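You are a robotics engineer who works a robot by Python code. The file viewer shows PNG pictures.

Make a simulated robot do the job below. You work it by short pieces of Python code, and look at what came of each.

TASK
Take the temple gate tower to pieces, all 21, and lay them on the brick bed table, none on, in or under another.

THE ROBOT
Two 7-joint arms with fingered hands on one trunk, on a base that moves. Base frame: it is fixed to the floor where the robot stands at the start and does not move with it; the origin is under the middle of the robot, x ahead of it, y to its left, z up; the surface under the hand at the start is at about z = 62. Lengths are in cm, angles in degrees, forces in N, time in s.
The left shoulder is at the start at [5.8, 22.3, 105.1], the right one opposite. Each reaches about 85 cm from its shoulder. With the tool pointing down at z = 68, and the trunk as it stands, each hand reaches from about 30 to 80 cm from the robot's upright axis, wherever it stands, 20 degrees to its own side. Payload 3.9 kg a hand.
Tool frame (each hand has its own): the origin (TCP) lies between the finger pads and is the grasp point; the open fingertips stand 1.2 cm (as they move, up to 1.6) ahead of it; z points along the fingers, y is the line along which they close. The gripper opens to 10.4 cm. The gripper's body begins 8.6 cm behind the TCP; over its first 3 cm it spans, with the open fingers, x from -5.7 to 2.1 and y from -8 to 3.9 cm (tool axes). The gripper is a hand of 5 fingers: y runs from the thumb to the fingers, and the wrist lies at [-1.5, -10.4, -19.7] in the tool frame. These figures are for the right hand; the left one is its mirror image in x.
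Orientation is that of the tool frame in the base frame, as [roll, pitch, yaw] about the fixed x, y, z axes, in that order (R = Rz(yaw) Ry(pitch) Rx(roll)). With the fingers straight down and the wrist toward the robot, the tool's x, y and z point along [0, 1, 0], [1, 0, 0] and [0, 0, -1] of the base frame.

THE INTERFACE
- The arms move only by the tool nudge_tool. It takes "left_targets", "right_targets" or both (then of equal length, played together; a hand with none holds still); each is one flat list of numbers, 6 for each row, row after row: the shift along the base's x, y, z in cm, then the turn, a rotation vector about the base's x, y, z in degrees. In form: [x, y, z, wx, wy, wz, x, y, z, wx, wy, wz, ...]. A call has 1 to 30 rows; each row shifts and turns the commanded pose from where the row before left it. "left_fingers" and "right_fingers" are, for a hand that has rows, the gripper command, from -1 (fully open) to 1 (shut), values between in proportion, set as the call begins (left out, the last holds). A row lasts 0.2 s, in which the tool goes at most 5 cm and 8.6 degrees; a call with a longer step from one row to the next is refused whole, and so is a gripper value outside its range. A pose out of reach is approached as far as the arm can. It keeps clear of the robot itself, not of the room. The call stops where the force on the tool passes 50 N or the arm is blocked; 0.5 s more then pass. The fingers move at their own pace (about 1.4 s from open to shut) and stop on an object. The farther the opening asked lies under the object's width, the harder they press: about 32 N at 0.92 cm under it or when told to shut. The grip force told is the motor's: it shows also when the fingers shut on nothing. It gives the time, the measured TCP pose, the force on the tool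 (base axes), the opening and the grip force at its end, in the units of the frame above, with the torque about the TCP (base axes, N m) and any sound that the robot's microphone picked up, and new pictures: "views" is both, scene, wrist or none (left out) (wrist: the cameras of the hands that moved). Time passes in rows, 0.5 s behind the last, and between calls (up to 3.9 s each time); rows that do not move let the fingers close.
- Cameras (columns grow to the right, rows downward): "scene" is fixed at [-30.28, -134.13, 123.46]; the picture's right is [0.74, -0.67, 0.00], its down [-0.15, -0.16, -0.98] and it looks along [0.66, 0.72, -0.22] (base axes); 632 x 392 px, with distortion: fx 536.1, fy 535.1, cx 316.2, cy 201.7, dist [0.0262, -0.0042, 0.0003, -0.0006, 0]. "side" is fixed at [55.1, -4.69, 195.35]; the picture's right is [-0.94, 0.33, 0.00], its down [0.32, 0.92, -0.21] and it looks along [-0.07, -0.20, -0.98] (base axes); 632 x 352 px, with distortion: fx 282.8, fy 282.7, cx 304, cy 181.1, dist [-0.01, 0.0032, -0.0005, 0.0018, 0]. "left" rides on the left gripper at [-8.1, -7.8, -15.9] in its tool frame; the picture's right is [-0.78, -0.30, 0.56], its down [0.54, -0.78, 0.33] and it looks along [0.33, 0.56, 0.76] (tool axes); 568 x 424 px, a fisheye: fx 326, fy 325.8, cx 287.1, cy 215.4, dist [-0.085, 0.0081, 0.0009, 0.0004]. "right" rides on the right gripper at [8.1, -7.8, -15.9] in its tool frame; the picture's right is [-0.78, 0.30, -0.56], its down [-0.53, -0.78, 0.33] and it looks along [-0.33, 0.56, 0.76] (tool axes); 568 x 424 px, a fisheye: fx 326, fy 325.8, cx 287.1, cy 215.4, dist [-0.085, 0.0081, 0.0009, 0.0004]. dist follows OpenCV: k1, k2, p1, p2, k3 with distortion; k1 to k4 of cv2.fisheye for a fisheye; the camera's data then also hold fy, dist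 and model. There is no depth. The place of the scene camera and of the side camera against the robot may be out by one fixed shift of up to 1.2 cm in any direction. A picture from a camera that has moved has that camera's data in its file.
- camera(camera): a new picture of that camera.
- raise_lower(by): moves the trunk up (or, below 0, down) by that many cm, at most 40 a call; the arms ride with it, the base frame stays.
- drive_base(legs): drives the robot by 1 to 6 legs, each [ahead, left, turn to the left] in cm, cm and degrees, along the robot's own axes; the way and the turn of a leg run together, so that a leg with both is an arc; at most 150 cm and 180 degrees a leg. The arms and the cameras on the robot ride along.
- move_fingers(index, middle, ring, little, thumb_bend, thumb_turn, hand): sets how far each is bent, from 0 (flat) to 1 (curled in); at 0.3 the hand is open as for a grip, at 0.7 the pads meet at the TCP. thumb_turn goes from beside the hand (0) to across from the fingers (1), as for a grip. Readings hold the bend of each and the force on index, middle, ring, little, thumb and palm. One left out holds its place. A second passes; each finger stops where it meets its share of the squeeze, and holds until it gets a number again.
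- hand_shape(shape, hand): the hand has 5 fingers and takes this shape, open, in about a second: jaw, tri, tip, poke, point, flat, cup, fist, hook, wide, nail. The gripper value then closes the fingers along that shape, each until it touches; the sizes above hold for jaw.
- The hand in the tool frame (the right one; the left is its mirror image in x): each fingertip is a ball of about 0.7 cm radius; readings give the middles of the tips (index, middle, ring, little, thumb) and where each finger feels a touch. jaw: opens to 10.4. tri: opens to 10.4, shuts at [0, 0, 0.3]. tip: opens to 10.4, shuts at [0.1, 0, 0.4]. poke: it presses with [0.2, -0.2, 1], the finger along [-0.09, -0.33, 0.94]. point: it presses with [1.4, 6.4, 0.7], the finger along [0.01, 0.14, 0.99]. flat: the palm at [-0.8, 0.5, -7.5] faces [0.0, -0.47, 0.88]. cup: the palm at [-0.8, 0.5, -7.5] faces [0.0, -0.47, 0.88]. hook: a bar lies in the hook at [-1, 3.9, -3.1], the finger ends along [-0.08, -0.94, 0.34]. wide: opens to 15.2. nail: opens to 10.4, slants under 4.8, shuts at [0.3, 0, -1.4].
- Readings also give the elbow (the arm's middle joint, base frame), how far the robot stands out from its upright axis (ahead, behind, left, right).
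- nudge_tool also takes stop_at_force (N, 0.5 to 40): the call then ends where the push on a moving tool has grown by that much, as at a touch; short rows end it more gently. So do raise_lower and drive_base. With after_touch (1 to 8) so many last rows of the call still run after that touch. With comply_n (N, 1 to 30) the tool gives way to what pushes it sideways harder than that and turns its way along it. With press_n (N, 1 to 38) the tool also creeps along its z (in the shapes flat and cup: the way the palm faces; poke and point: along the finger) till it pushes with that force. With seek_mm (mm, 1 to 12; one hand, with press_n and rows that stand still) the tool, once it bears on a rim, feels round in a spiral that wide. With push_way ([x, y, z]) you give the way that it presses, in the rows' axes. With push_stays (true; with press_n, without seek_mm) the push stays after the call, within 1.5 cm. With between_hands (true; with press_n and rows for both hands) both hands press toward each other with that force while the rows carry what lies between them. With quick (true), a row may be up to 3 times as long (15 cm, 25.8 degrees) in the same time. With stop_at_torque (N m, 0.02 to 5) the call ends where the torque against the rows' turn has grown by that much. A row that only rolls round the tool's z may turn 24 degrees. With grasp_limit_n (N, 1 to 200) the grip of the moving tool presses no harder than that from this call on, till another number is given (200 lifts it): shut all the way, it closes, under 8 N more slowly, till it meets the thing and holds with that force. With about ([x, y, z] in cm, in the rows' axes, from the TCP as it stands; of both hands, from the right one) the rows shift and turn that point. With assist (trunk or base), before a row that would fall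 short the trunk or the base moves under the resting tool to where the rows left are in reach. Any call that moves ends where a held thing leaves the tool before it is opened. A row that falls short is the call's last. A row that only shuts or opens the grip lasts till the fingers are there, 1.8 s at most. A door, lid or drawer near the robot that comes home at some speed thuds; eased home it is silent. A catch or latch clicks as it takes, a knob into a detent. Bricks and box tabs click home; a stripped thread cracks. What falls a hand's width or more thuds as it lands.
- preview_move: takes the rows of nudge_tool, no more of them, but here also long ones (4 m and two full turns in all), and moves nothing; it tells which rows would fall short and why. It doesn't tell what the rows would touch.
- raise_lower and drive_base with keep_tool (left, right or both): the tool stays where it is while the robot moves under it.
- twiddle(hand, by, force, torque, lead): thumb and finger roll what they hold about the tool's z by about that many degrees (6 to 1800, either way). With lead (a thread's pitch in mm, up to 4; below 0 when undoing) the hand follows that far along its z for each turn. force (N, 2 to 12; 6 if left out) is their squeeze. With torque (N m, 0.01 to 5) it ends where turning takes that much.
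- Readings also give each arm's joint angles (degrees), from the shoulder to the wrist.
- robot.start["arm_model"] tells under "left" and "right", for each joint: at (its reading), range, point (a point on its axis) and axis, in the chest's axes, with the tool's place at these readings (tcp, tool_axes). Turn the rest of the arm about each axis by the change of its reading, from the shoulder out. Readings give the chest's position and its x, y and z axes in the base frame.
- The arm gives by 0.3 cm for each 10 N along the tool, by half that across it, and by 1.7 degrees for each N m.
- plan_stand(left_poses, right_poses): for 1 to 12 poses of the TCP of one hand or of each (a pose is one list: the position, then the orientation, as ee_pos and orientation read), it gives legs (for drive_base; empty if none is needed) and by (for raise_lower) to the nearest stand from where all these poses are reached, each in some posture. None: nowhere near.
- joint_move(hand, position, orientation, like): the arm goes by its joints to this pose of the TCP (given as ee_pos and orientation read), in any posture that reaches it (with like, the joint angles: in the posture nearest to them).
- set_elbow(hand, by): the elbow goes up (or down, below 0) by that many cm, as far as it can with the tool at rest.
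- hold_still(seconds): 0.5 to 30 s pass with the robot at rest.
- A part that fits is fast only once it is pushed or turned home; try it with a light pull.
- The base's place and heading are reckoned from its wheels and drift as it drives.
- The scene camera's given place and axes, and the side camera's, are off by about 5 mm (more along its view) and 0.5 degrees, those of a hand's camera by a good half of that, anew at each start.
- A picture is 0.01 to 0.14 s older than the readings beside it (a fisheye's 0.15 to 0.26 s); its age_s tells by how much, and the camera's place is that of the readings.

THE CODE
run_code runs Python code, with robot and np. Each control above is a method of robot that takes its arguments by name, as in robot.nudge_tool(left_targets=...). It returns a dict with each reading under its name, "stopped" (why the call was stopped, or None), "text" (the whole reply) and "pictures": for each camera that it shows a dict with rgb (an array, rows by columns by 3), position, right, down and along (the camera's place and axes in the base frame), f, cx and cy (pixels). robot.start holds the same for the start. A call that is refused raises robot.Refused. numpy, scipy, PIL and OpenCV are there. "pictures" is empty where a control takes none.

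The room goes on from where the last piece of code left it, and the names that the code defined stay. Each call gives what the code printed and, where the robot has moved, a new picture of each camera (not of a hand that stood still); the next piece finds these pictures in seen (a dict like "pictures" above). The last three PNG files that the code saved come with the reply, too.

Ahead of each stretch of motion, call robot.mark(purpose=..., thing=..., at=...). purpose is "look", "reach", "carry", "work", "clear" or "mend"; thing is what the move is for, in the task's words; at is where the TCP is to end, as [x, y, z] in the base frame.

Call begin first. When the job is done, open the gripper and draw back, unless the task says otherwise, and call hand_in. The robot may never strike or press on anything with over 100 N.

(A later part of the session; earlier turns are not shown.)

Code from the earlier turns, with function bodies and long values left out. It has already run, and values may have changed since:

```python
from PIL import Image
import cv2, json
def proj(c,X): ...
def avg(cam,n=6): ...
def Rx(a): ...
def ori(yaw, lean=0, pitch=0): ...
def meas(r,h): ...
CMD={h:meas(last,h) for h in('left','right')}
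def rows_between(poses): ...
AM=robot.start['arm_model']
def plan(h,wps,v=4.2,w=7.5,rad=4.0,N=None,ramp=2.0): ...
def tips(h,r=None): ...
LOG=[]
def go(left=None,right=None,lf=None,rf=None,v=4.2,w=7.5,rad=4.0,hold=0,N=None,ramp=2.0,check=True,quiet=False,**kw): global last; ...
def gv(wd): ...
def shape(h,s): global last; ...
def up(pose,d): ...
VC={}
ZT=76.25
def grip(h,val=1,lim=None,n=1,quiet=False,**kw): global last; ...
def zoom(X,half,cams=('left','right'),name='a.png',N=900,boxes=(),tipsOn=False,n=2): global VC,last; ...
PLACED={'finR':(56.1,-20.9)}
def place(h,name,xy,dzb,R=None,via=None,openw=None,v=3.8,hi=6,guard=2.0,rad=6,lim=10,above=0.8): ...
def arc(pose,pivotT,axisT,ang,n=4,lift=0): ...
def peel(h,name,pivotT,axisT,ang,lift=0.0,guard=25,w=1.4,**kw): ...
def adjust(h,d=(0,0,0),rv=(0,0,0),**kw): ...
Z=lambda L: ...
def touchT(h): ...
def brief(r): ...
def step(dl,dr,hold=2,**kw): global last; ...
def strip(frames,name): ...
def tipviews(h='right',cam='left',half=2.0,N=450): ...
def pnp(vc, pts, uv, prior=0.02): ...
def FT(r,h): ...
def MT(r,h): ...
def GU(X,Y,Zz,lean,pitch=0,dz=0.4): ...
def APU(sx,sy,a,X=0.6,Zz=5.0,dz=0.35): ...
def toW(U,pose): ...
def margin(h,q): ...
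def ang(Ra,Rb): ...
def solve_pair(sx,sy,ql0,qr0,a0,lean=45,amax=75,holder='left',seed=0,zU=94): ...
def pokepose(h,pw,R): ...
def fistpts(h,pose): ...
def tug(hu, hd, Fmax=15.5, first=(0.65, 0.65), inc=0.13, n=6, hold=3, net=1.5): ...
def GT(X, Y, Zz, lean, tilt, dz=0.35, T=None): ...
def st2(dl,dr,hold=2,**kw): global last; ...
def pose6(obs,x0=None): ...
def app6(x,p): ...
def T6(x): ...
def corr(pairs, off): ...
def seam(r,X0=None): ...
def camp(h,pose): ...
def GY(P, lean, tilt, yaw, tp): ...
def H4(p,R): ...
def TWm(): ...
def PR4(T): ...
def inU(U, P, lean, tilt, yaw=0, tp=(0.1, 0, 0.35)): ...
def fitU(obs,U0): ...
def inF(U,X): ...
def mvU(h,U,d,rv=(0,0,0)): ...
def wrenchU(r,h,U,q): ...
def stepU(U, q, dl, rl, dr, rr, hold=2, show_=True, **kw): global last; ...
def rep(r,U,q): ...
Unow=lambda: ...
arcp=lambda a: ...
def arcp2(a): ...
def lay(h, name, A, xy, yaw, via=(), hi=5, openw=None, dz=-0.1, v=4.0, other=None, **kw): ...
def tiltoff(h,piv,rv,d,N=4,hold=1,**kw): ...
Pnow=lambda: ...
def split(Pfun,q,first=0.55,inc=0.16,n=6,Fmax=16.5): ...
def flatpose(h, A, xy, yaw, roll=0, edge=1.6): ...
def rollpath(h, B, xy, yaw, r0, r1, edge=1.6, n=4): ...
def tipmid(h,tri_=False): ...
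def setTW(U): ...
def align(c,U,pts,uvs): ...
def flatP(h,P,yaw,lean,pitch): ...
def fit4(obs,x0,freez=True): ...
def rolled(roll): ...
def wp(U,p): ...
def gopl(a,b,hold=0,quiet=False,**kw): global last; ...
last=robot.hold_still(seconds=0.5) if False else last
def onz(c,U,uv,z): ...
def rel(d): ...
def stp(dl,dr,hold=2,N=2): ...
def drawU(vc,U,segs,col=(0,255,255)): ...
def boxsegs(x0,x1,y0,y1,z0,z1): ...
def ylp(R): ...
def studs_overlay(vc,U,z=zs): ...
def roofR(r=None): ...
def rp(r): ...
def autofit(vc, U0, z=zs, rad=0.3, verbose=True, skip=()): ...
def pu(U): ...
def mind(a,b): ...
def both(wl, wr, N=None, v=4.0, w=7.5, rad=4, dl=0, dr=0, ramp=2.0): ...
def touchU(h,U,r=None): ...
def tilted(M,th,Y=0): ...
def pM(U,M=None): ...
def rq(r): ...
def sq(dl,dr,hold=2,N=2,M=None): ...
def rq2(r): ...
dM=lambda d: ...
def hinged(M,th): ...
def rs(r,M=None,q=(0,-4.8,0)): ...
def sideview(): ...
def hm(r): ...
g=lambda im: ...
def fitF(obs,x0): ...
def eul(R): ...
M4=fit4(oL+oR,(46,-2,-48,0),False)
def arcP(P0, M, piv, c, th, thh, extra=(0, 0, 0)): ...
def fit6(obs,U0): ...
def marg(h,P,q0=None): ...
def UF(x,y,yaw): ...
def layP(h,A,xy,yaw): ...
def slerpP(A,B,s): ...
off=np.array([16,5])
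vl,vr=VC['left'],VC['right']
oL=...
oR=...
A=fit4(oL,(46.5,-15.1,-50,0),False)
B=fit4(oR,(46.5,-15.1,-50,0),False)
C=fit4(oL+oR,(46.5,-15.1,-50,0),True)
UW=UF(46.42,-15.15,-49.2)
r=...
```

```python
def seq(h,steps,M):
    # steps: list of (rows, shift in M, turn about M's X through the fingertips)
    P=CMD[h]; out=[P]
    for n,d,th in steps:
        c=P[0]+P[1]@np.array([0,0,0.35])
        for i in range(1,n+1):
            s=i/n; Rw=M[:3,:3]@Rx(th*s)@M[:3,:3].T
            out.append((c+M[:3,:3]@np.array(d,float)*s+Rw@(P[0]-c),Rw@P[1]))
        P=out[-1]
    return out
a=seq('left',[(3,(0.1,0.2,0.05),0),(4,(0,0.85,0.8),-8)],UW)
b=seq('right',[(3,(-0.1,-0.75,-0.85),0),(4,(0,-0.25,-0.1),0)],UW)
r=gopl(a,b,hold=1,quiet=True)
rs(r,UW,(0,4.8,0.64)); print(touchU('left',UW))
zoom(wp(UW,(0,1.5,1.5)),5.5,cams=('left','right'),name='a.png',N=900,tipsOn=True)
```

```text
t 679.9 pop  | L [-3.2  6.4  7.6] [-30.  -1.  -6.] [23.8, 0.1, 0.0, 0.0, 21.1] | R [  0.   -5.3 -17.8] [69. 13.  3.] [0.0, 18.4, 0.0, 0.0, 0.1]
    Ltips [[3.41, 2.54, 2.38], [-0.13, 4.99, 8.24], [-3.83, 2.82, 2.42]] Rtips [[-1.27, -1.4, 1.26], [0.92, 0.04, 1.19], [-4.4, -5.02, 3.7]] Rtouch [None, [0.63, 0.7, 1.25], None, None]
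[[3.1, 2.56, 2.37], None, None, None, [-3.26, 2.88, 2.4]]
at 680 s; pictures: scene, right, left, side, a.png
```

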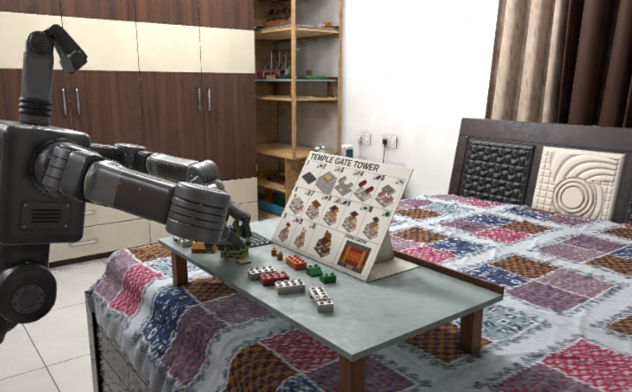

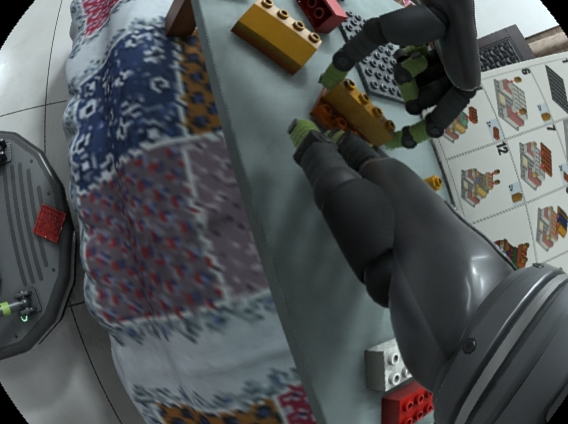

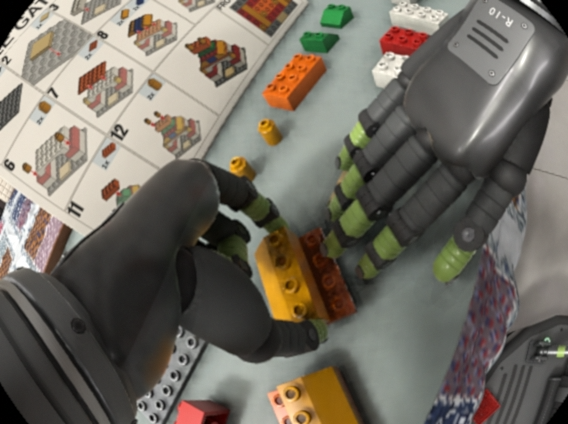

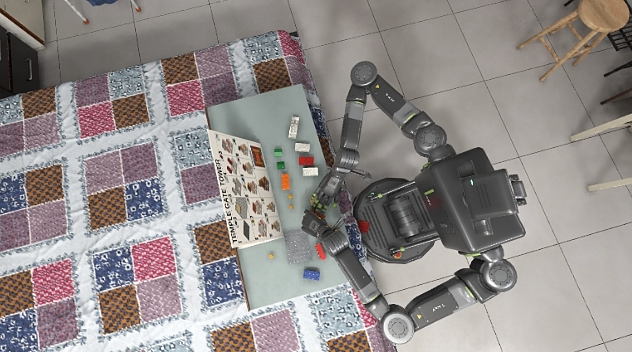

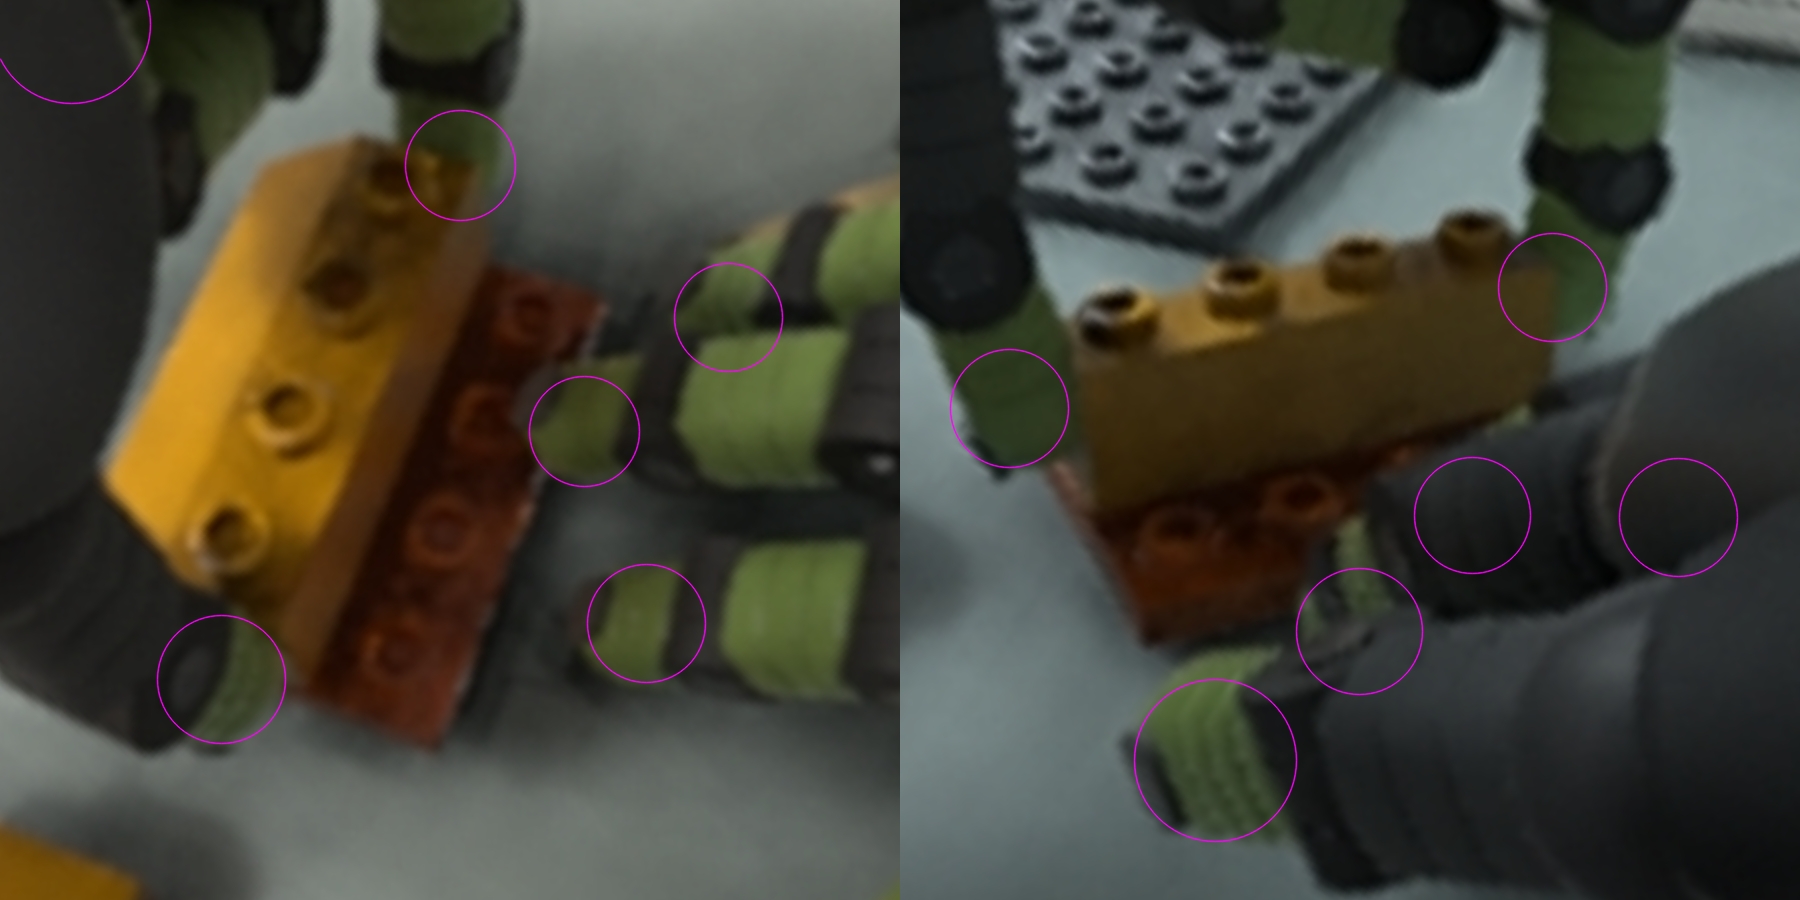

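```python
a=seq('left',[(4,(0.1,0.2,0.6),-7)],UW)
b=seq('right',[(2,(0,0.3,0.05),0),(2,(0,0.2,0.2),0)],UW)
r=gopl(a,b,hold=1,quiet=True)
rs(r,UW,(0,4.8,0.64)); print(touchU('left',UW))
zoom(wp(UW,(0,1.5,1.5)),5.5,cams=('left','right'),name='a.png',N=900,tipsOn=True)
```

```text
t 681.2   | L [-0.8 -0.1  0.8] [-1. -1.  2.] [23.4, 0.0, 0.0, 0.1, 23.4] | R [ -1.6  -0.8 -19.8] [ 77.  18. -15.] [0.0, 20.4, 0.0, 0.1, 0.1]
    Ltips [[3.55, 3.16, 3.4], [-0.03, 6.26, 8.92], [-3.58, 3.44, 3.36]] Rtips [[-1.14, -1.14, 1.62], [1.07, -0.05, 1.17], [-4.29, -4.77, 4.03]] Rtouch [None, [0.7, 0.69, 1.19], None, None]
[[3.25, 3.17, 3.36], None, None, None, [-3.13, 3.53, 3.37]]
at 681 s; pictures: scene, left, side, a.png
```

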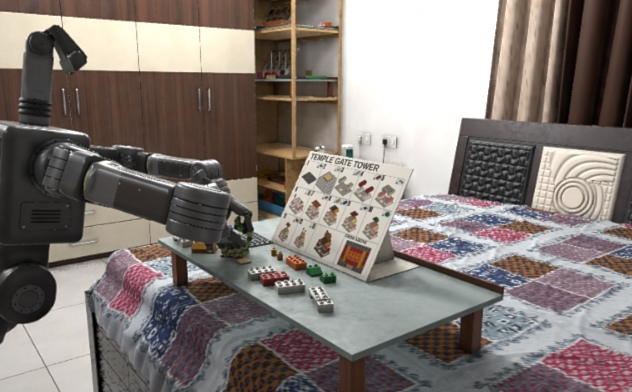

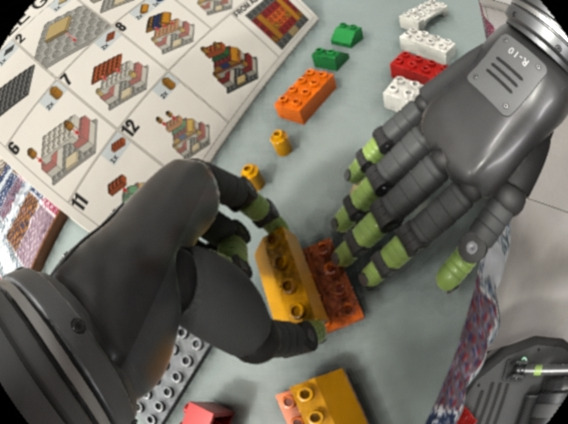

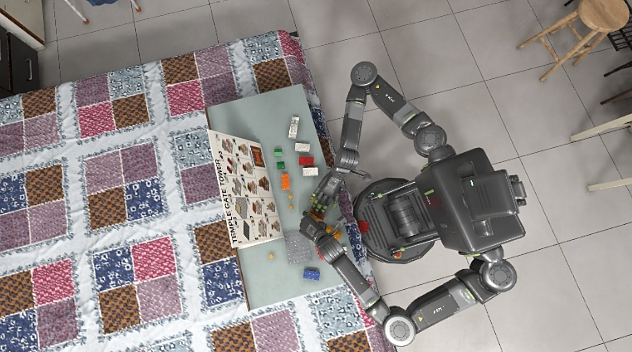

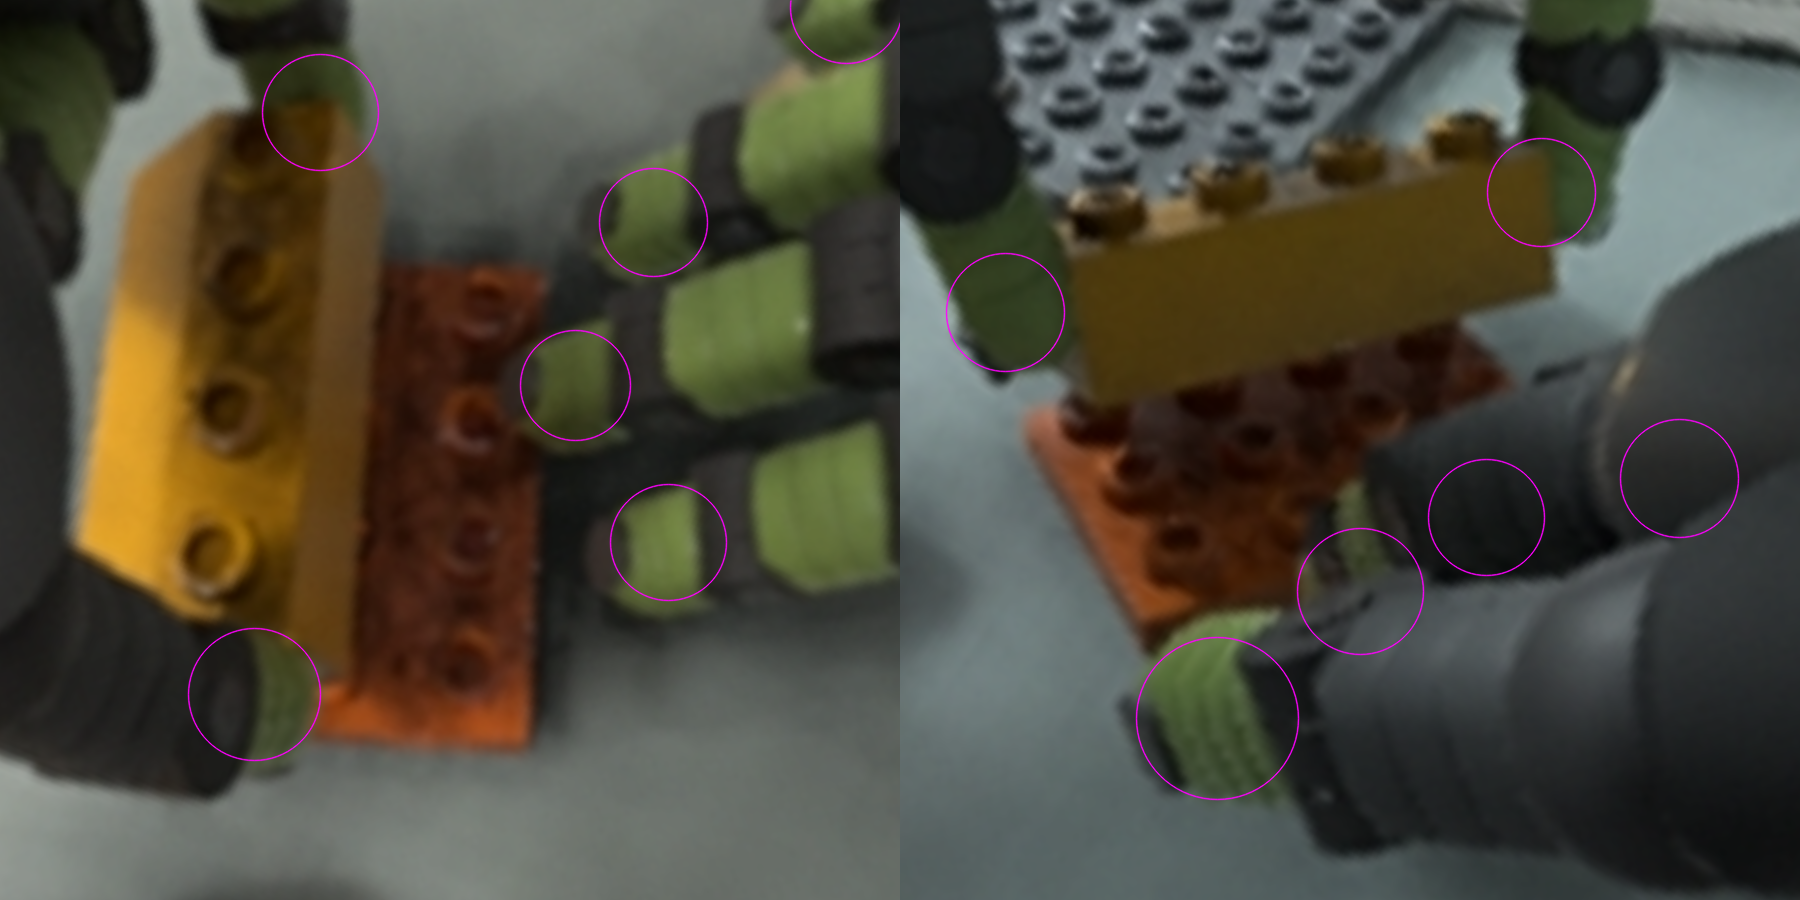

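```python
vl,vr=VC['left'],VC['right']
oL=[(vl,p,np.array(uv)+off) for p,uv in[((0.8,-.8,2.35),(240,272)),((-0.8,-.8,2.35),(227,408)),((-2.4,-.8,2.35),(213,553)),((3.2,-1.6,1.92),(337,103)),((3.2,-1.6,0),(384,190)),((-3.2,-1.6,0),(352,675)),((3.2,1.6,0.42),(133,180)),((-3.2,1.6,0.42),(76,545))]]
oR=[(vr,(-3.2,-1.6,1.92),(175,262)),(vr,(3.2,-1.6,1.92),(645,150)),(vr,(3.2,-1.6,0),(657,290)),(vr,(-3.2,-1.6,0),(197,408))]
AY=fit6(oL+oR,UW@T6([0,3.9,1.7,-15,0,0])); pM(AY,UW); print(touchU('left',AY))
print(np.array(AM['right']['range']).round().tolist(),np.array(AM['left']['range']).round().tolist())
qR=[-x if i in() else x for i,x in enumerate(last['right_joint angles'])]
print('R pick',marg('right',inU(M4,(0,-2.15,1.9),-4,0,tp=(-0.1,0,0.35)),[95,5,-100,85,-60,90,-120]),marg('right',inU(M4,(0,-2.15,1.9),-4,0,tp=(-0.1,0,0.35))))
for (x,y,yw) in[(45.5,-3,48),(45,-3,40),(45,-2.5,30),(46,-2,20),(47,-12,45)]:
    U=UF(x,y,yw); print((x,y,yw))
    for ln in(-4,-20): print('  R',ln,marg('right',inU(U,(0,-2.15,1.9),ln,0)))
    for pt in(-10,): 
        P=flatP('left',wp(U,(0.8,-0.6,1.6)),yw-90,-2,pt); print('  L',pt,marg('left',P),round(np.linalg.norm(camp('left',P)-camp('right',inU(U,(0,-2.15,1.9),-4,0))),1))
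def ortho(cam,x0,x1,y0,y1,z,s=30,n=3,grid=5):
    c=avg(cam,n) if isinstance(cam,str) else cam
    X,Y=np.meshgrid(np.arange(x1,x0,-1/s),np.arange(y1,y0,-1/s),indexing='ij')
    uv=proj(c,np.c_[X.ravel(),Y.ravel(),np.full(X.size,z)]).astype(np.float32)
    im=cv2.remap(c['rgb'],uv[:,0].reshape(X.shape),uv[:,1].reshape(X.shape),cv2.INTER_CUBIC)
    for x in range(int(np.ceil(x0/grid))*grid,int(x1)+1,grid):
        for y in range(int(np.ceil(y0/grid))*grid,int(y1)+1,grid):
            p=(int((y1-y)*s),int((x1-x)*s)); cv2.drawMarker(im,p,(255,0,255),cv2.MARKER_CROSS,8,1)
            if x%10==0 and y%10==0: cv2.putText(im,f'{x},{y}',(p[0]+4,p[1]-4),0,0.45,(255,0,255),1)
    return im
Image.fromarray(np.hstack([ortho('right',36,66,-22,10,ZT,28),ortho('side',36,66,-22,10,ZT+1,28)])).save('a.png')
```

```text
rms 25.2
[0.33 3.9  1.86] [-13.1  -2.   -3.2]
[[3.01, -0.86, 1.23], None, None, None, [-3.37, -0.91, 1.46]]
[[-66.0, 170.0], [-23.0, 147.0], [-147.0, 147.0], [2.0, 144.0], [-164.0, 164.0], [-115.0, 115.0], [-172.0, 172.0]] [[-66.0, 170.0], [-23.0, 147.0], [-147.0, 147.0], [2.0, 144.0], [-164.0, 164.0], [-115.0, 115.0], [-172.0, 172.0]]
R pick (np.float64(0.04), [103.0, 12.0, -108.0, 108.0, -115.0, 102.0, -32.0], 6, 13) (np.float64(0.06), [89.0, 14.0, -93.0, 109.0, -128.0, 115.0, -41.0], 6, 0)
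(45.5, -3, 48)
  R -4 (np.float64(0.01), [82.0, 40.0, -83.0, 112.0, -116.0, 56.0, -152.0], 7, 20)
  R -20 (np.float64(0.03), [77.0, 42.0, -77.0, 104.0, -96.0, 52.0, -165.0], 7, 7)
  L -10 (np.float64(0.03), [91.0, 34.0, -95.0, 127.0, 55.0, -72.0, 56.0], 4, 17) 10.5
(45, -3, 40)
  R -4 (np.float64(0.01), [81.0, 41.0, -82.0, 116.0, -124.0, 60.0, -140.0], 4, 28)
  R -20 (np.float64(0.02), [78.0, 44.0, -79.0, 109.0, -105.0, 49.0, -150.0], 7, 22)
  L -10 (np.float64(0.02), [92.0, 37.0, -95.0, 126.0, 59.0, -67.0, 44.0], 4, 18) 10.5
(45, -2.5, 30)
  R -4 (np.float64(0.02), [79.0, 39.0, -81.0, 119.0, -132.0, 68.0, -126.0], 4, 25)
  R -20 (np.float64(0.01), [76.0, 45.0, -79.0, 115.0, -118.0, 52.0, -132.0], 4, 29)
  L -10 (np.float64(0.02), [93.0, 41.0, -96.0, 123.0, 67.0, -60.0, 27.0], 4, 21) 10.5
(46, -2, 20)
  R -4 (np.float64(0.02), [78.0, 36.0, -80.0, 119.0, -138.0, 75.0, -115.0], 4, 25)
  R -20 (np.float64(0.02), [73.0, 43.0, -76.0, 117.0, -129.0, 58.0, -117.0], 4, 27)
  L -10 (np.float64(0.01), [94.0, 42.0, -96.0, 116.0, 77.0, -57.0, 6.0], 4, 28) 10.5
(47, -12, 45)
  R -4 (np.float64(0.02), [81.0, 53.0, -81.0, 112.0, -108.0, 52.0, -164.0], 7, 8)
  R -20 (np.float64(1.39), [76.0, 53.0, -75.0, 105.0, -90.0, 51.0, -172.0], 7, 0)
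  L -10 (np.float64(0.02), [93.0, 18.0, -96.0, 114.0, 58.0, -71.0, 56.0], 4, 30) 10.5
at 681 s; pictures: a.png
```

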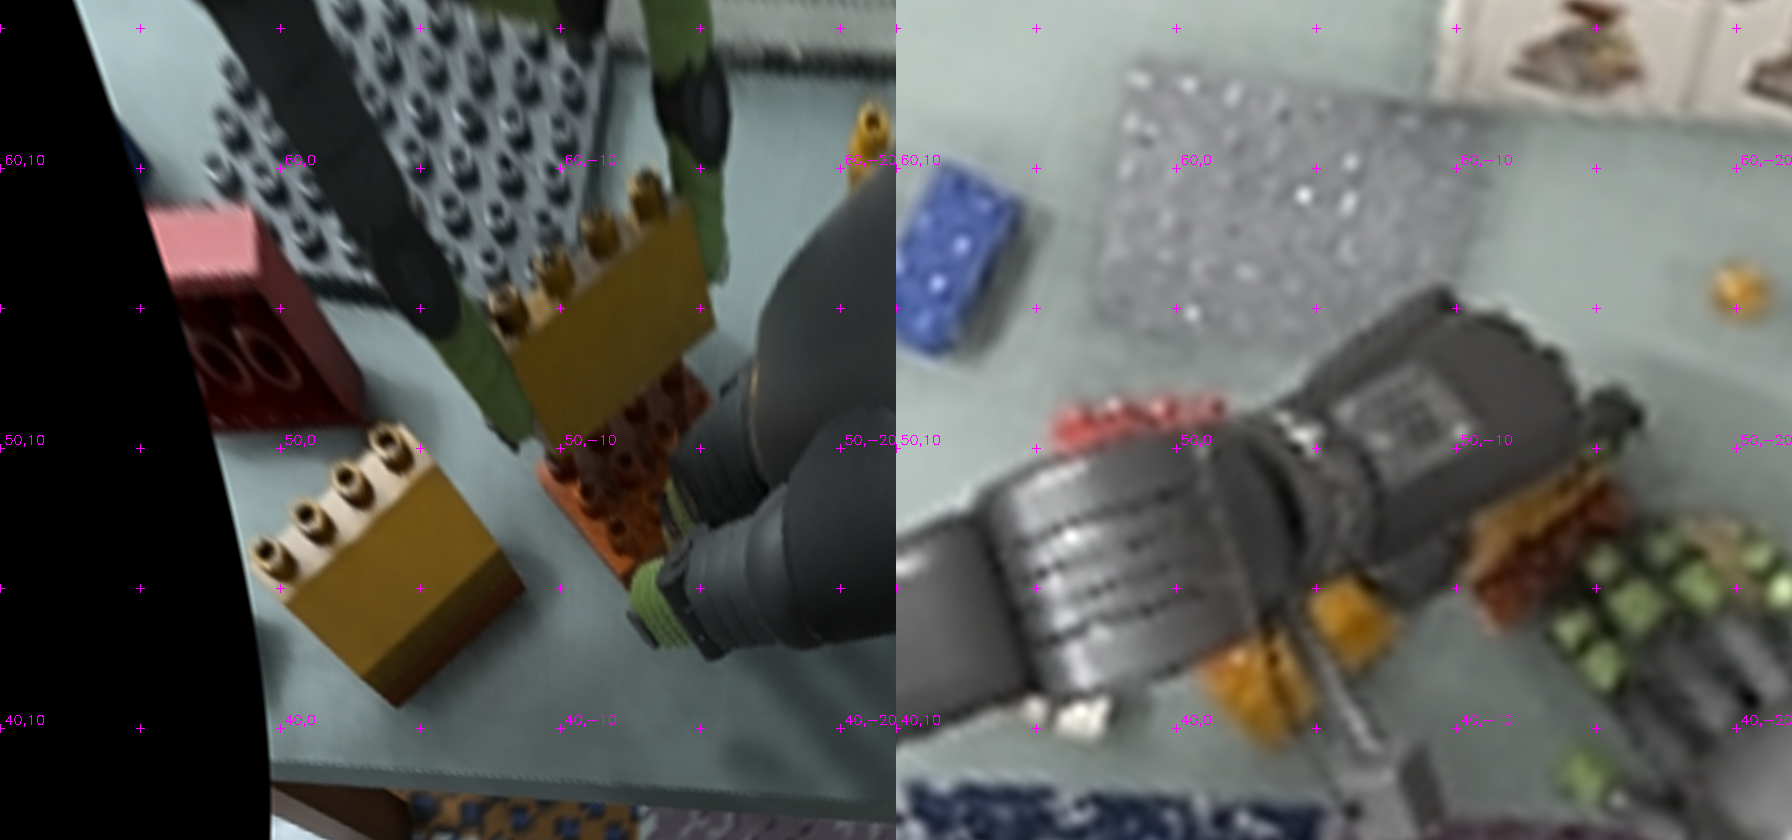

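```python
AY=fit6(oL,UW@T6([0,3.9,1.7,-15,0,0])); pM(AY,UW); print(touchU('left',AY))
PY=layP('left',AY,(68,6),-30); print(PY[0],ylp(PY[1]))
Pl=CMD['left']; Pr=CMD['right']
wl=[(Pl[0]+[0.5,0.5,4.5],Pl[1]),up(PY,6),up(PY,0.75)]
a=plan('left',wl,4.2,7.5,4,None,2.5); n=len(a)-1
b=plan('right',[(Pr[0]+UW[:3,:3]@np.array([0,0.8,2.4]),Pr[1]),(Pr[0]+UW[:3,:3]@np.array([0,0.3,8.5]),Pr[1])],1,7.5,0.8,n,2.0)
t=robot.preview_move(left_targets=rows_between(a),right_targets=rows_between(b))['text']; print(n,t[:30],mind(a,b))
print([round(float(x[0][2]-Pr[0][2]),2) for x in b]); print([(x[0]-[0,0,ZT]).round(1).tolist() for x in a])
```

```text
rms 23.2
[ 1.44  4.2  -0.44] [-11.5  -8.7  -4.5]
[[2.43, -1.56, 3.23], None, None, None, [-3.88, -1.89, 4.15]]
[66.63  4.95 80.27] [-24.1   7.1  -7.5]
11 every row is in reach
left fin 18.47679788258502
[0.0, 0.23, 0.91, 1.82, 2.77, 3.72, 4.68, 5.63, 6.59, 7.54, 8.26, 8.5]
[[49.3, -13.1, 3.6], [49.4, -13.0, 4.3], [49.9, -12.4, 6.5], [51.7, -10.6, 8.2], [54.3, -7.9, 8.6], [57.0, -5.1, 8.9], [59.6, -2.4, 9.2], [62.2, 0.4, 9.5], [64.8, 3.1, 9.7], [66.4, 4.8, 7.8], [66.6, 5.0, 5.5], [66.6, 5.0, 4.8]]
at 681 s; pictures: scene, side
```

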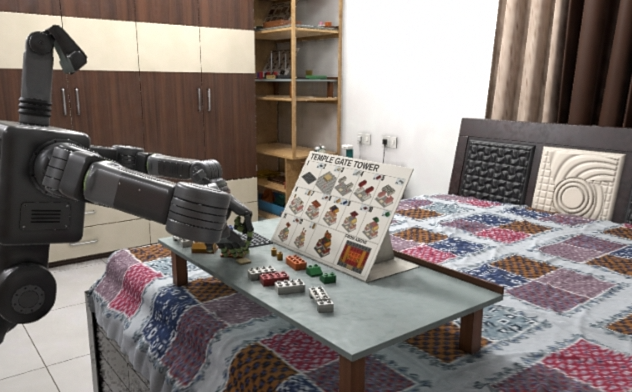

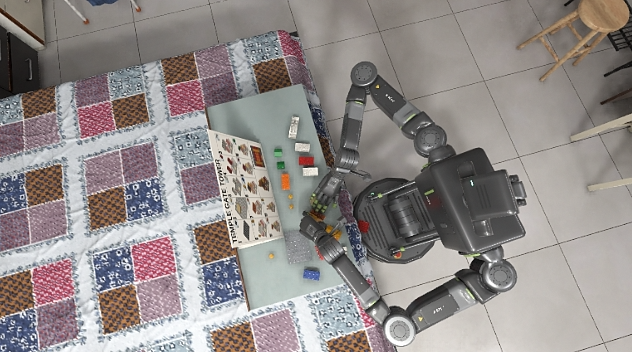

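```python
AY=fit6(oL[:-1],UW@T6([0,3.9,1.7,-15,0,0])); pM(AY,UW); print(touchU('left',AY))
print([(proj(c,wp(AY,p))[0]-uv).round().tolist() for c,p,uv in oL])
AY2=fit6(oL[:-1]+oR,UW@T6([0,3.9,1.7,-15,0,0])); pM(AY2,UW); print(touchU('left',AY2))
r0=[x for x in LOG if abs(x['t']-677.7)<0.05][0]
AY0=H4(*meas(last,'left'))@np.linalg.inv(H4(*meas(r0,'left')))@UW@T6([0,3.2,0.64,0,0,0]); pM(AY0,UW); print(touchU('left',AY0))
```

```text
rms 3.3
[0.18 3.87 1.58] [-14.1  -1.1  -1.1]
[[3.11, -1.04, 1.51], None, None, None, [-3.27, -0.84, 1.7]]
[[2.0, 3.0], [1.0, 0.0], [1.0, -2.0], [0.0, -1.0], [-2.0, -8.0], [-5.0, 3.0], [2.0, 5.0], [-3.0, 126.0]]
 rms 9.0
[0.07 3.8  1.94] [-15.2   0.2  -0.1]
[[3.18, -0.97, 1.21], None, None, None, [-3.2, -0.63, 1.29]]
[0.07 4.03 1.83] [-15.2   0.2  -0.4]
[[3.18, -1.21, 1.27], None, None, None, [-3.2, -0.9, 1.34]]
at 681 s; pictures: none, as the robot has not moved
```

```python
AY=UW@T6([0.08,3.9,1.8,-14.8,0,-0.4])
PY=layP('left',AY,(68,6),-30); print(PY[0],ylp(PY[1]))
wl=[(Pl[0]+[0.5,0.5,4.5],Pl[1]),up(PY,6),up(PY,0.75)]
a=plan('left',wl,4.2,7.5,4,None,2.5); n=len(a)-1
b=plan('right',[(Pr[0]+UW[:3,:3]@np.array([0,0.8,2.4]),Pr[1]),(Pr[0]+UW[:3,:3]@np.array([0,0.3,8.5]),Pr[1])],1,7.5,0.8,n,2.0)
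t=robot.preview_move(left_targets=rows_between(a),right_targets=rows_between(b))['text']; print(n,t[:30],mind(a,b))
if 'every row' in t:
    robot.mark(purpose='carry',thing='left yellow slope',at=[float(x) for x in PY[0]])
    r=gopl(a,b,quiet=True,lf=1,grasp_limit_n=12) if False else gopl(a,b,quiet=True)
    e=meas(r,'left')[0]-CMD['left'][0]
    r=go(left=[up(PY,-0.08-e[2])],N=3,hold=1,quiet=True,lf=1,grasp_limit_n=9)
    print(r['left_wrist_force'],meas(r,'left')[0]-PY[0],r['left_finger forces'],r['right_finger forces'],r.get('heard'))
    Image.fromarray(np.hstack([ortho('right',36,66,-22,10,ZT,28),ortho('side',36,66,-22,10,ZT+1,28)])).save('a.png')
    zoom(np.array([68,6,77.5]),6,cams=('left',),name='b.png',N=700)
```

```text
[67.61  5.29 77.97] [-30.7   4.5   0.1]
11 every row is in reach
left fin 18.47679788258502
[0.0, 0.1, 4.6] [-0.13 -0.03 -0.06] [10.3, 0.0, 0.1, 0.0, 10.8, 0.1] [0.1, 0.1, 0.1, 0.1, 0.1, 0.0] None
at 685 s; pictures: scene, right, left, side, a.png, b.png
```

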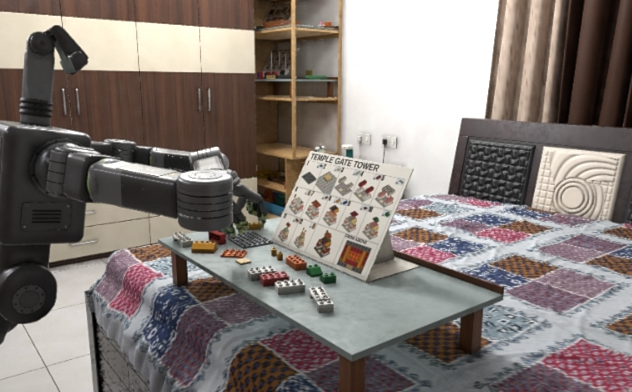

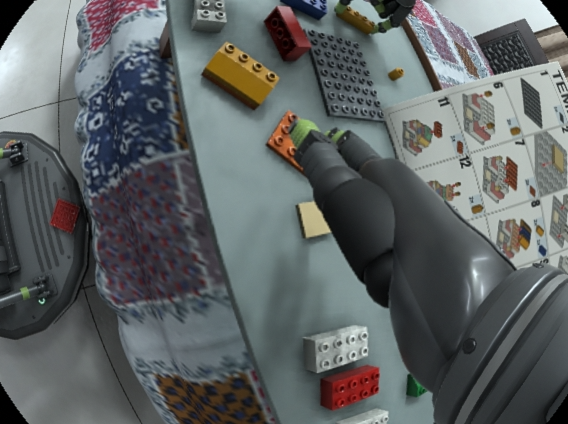

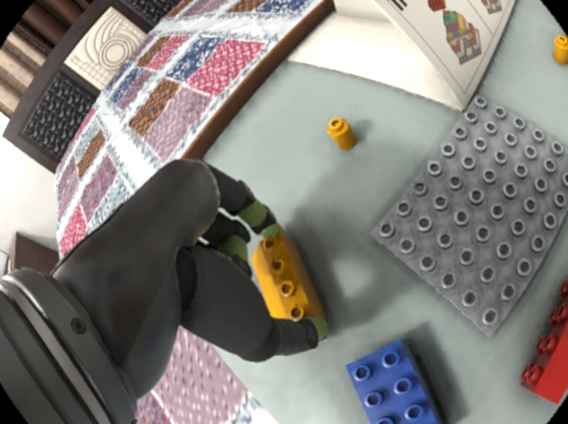

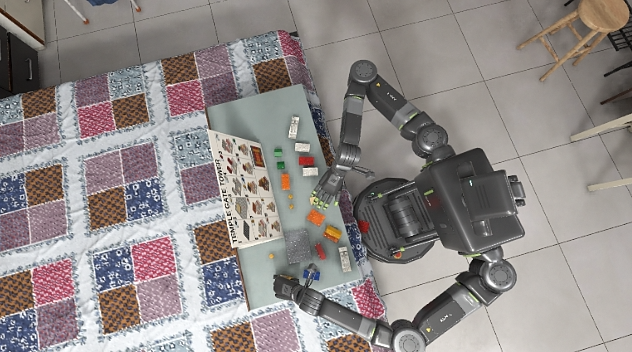

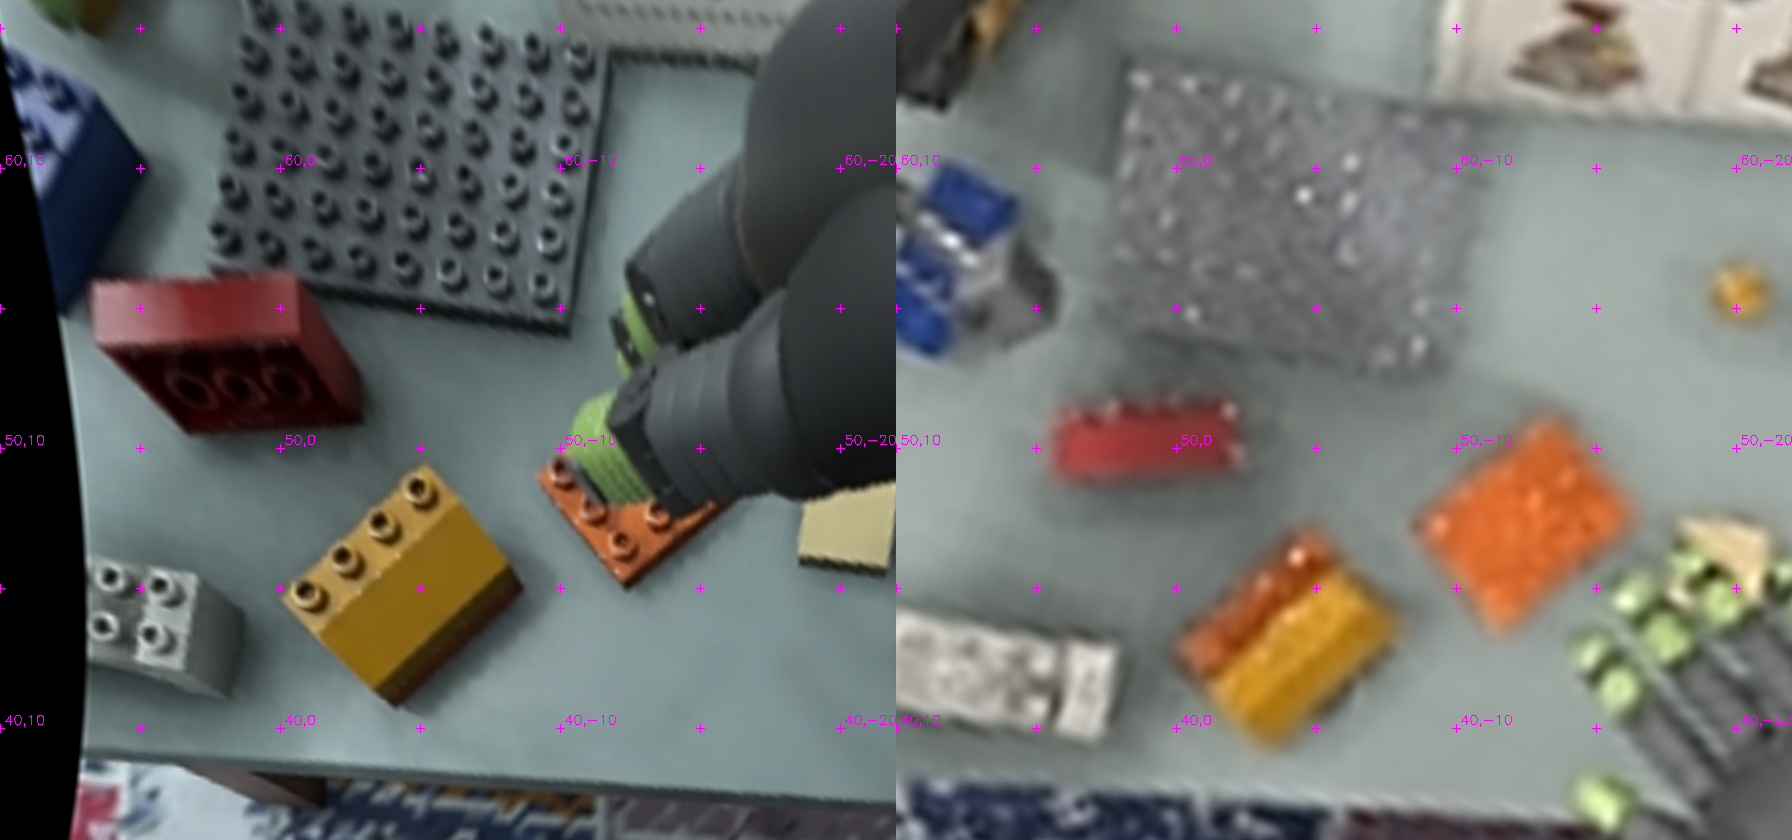

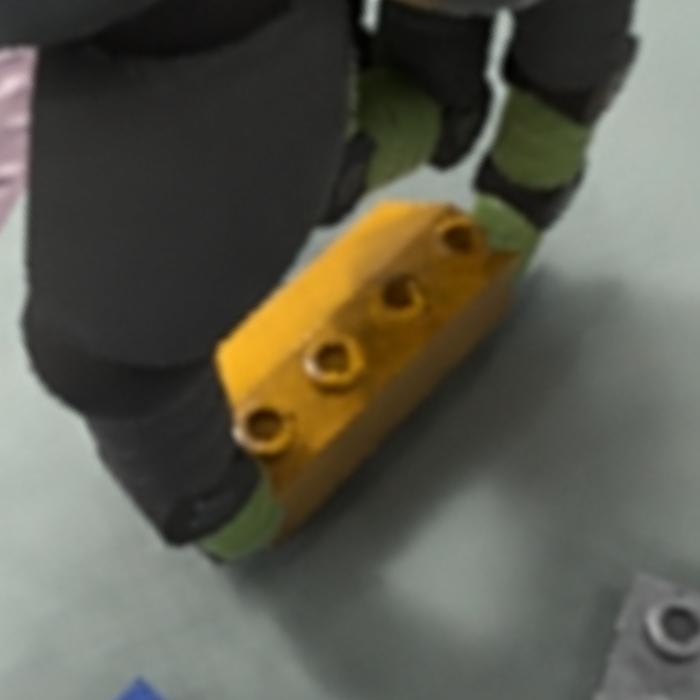

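```python
PLACED['yellowL']=(68,6)
UR=UF(46.7,-3.05,-47.5); UW2=UF(44.0,-4.2,42)
TPR=(-0.1,0,0.35)
PGR=inU(UR,(0.1,-2.2,1.9),-4,0,tp=(0.1,0,0.35))
PLw=flatP('left',wp(UW2,(0.8,7.5,6.5)),-48,-2,-10); print(PLw[0],PGR[0],CMD['right'][0])
Pl=CMD['left']
a,b,ok=both([up(Pl,6.5),up(slerpP(up(Pl,6.5),PLw,0.8),2),PLw],[up(slerpP(CMD['right'],up(PGR,6),0.5),1),up(PGR,6),up(PGR,1.9)],v=4.2,rad=4)
print([(x[0]-[0,0,ZT]).round(1).tolist() for x in a]); print([(x[0]-[0,0,ZT]).round(1).tolist() for x in b])
```

```text
[31.56  9.18 82.64] [45.05 -4.69 78.49] [ 37.86 -22.37  83.74]
rows 15 cam gap 9.0 left hand would fall short: row 12 (row 12: joint 4 at its end (1 is at the shoulder); short by 0.6 cm and 0.0 degrees; the last pose is in reach with the trunk moved by 5.0 cm; with assist the robot looks for a place from which the rows are in reach)
left fingertips at the last pose, as now bent (b
[[67.6, 5.3, 1.6], [67.6, 5.3, 2.6], [67.4, 5.3, 5.7], [64.3, 5.6, 8.1], [60.2, 6.1, 8.2], [56.1, 6.5, 8.3], [51.9, 7.0, 8.4], [47.8, 7.4, 8.5], [43.7, 7.9, 8.6], [39.5, 8.3, 8.5], [35.5, 8.8, 7.7], [32.5, 9.1, 6.7], [31.6, 9.2, 6.4], [31.6, 9.2, 6.4], [31.6, 9.2, 6.4], [31.6, 9.2, 6.4]]
[[37.9, -22.4, 7.5], [38.0, -22.0, 7.5], [38.5, -20.9, 7.7], [39.1, -19.4, 7.9], [39.7, -18.0, 8.2], [40.2, -16.5, 8.4], [40.8, -15.0, 8.6], [41.4, -13.6, 8.7], [42.0, -12.1, 8.7], [42.6, -10.6, 8.7], [43.2, -9.1, 8.6], [43.8, -7.7, 8.4], [44.2, -6.7, 8.2], [44.6, -5.9, 7.7], [45.1, -4.7, 5.2], [45.1, -4.7, 4.1]]
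at 685 s; pictures: scene, side
```

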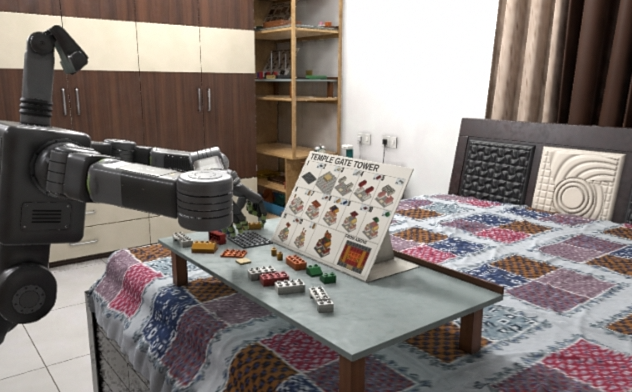

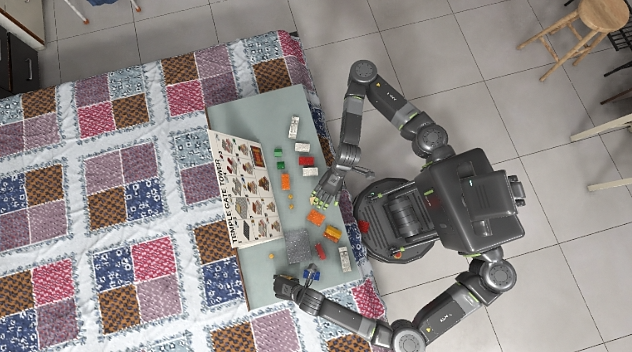

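```python
PLw=(np.array([40,15.5,ZT+8]),ori(-48,-2,-10))
a,b,ok=both([up(Pl,6.5),PLw],[up(slerpP(CMD['right'],up(PGR,6),0.5),1),up(PGR,6),up(PGR,1.9)],v=4.2,rad=4)
print(marg('left',flatP('left',wp(UW2,(0.8,-0.6,1.6)),-48,-2,-10)),marg('left',flatP('left',wp(UW2,(0.8,1.6,0)),-48,-2,-10)))
if ok and mind(a,b)>8.5:
    robot.mark(purpose='clear',thing='left yellow slope',at=[float(x) for x in Pl[0]+[0,0,6]])
    grip('left',gv(7.7),quiet=True)
    robot.mark(purpose='reach',thing='right yellow slope on its orange plate',at=[float(x) for x in PGR[0]])
    shape('right','tip')
    r=gopl(a,b,hold=1,quiet=True,right_fingers=gv(7.7))
    print(inF(UR,tips('right')).round(2),r['right_joint angles'])
    zoom(wp(UR,(0,-2.4,2)),6,cams=('left','right'),name='a.png',N=900,tipsOn=True)
```

```text
rows 15 cam gap 13.5 every row is in reach
left fingertips at the last pose, as now bent (base frame): [[41.9, 13.4, 83.4], [40.9, 15.5, 90.1], [42.1, 16.6, 90.9], [42.9, 17.4, 91.5], [37.4, 18.2, 84.7]]
right fingertips at the last pose, as now bent (base frame): [[52.2, -11.0, 82.8], [51.2, -12.9, 81.9], [49.2, -14.0,
(np.float64(0.03), [90.0, 34.0, -94.0, 128.0, 57.0, -70.0, 50.0], 4, 16) (np.float64(0.04), [87.0, 37.0, -95.0, 131.0, 52.0, -71.0, 50.0], 4, 13)
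right tip [[0.08, 5.99, 0.18], [-0.93, -0.29, -4.13], [-2.45, -0.63, -5.17], [-3.73, -0.88, -5.49], [1.02, -5.24, 0.51]] [0.31, 0.9, 0.93, 0.92, 0.33, 0.91] 9.25
[[ 4.5  -2.01  3.73]
 [-0.38 -3.31  8.78]
 [-0.64 -4.94  9.49]
 [-0.79 -6.19  9.96]
 [-4.62 -2.03  3.81]] [104.9, 13.4, -105.7, 112.1, -113.9, 103.6, -33.1]
at 693 s; pictures: scene, right, left, side, a.png
```

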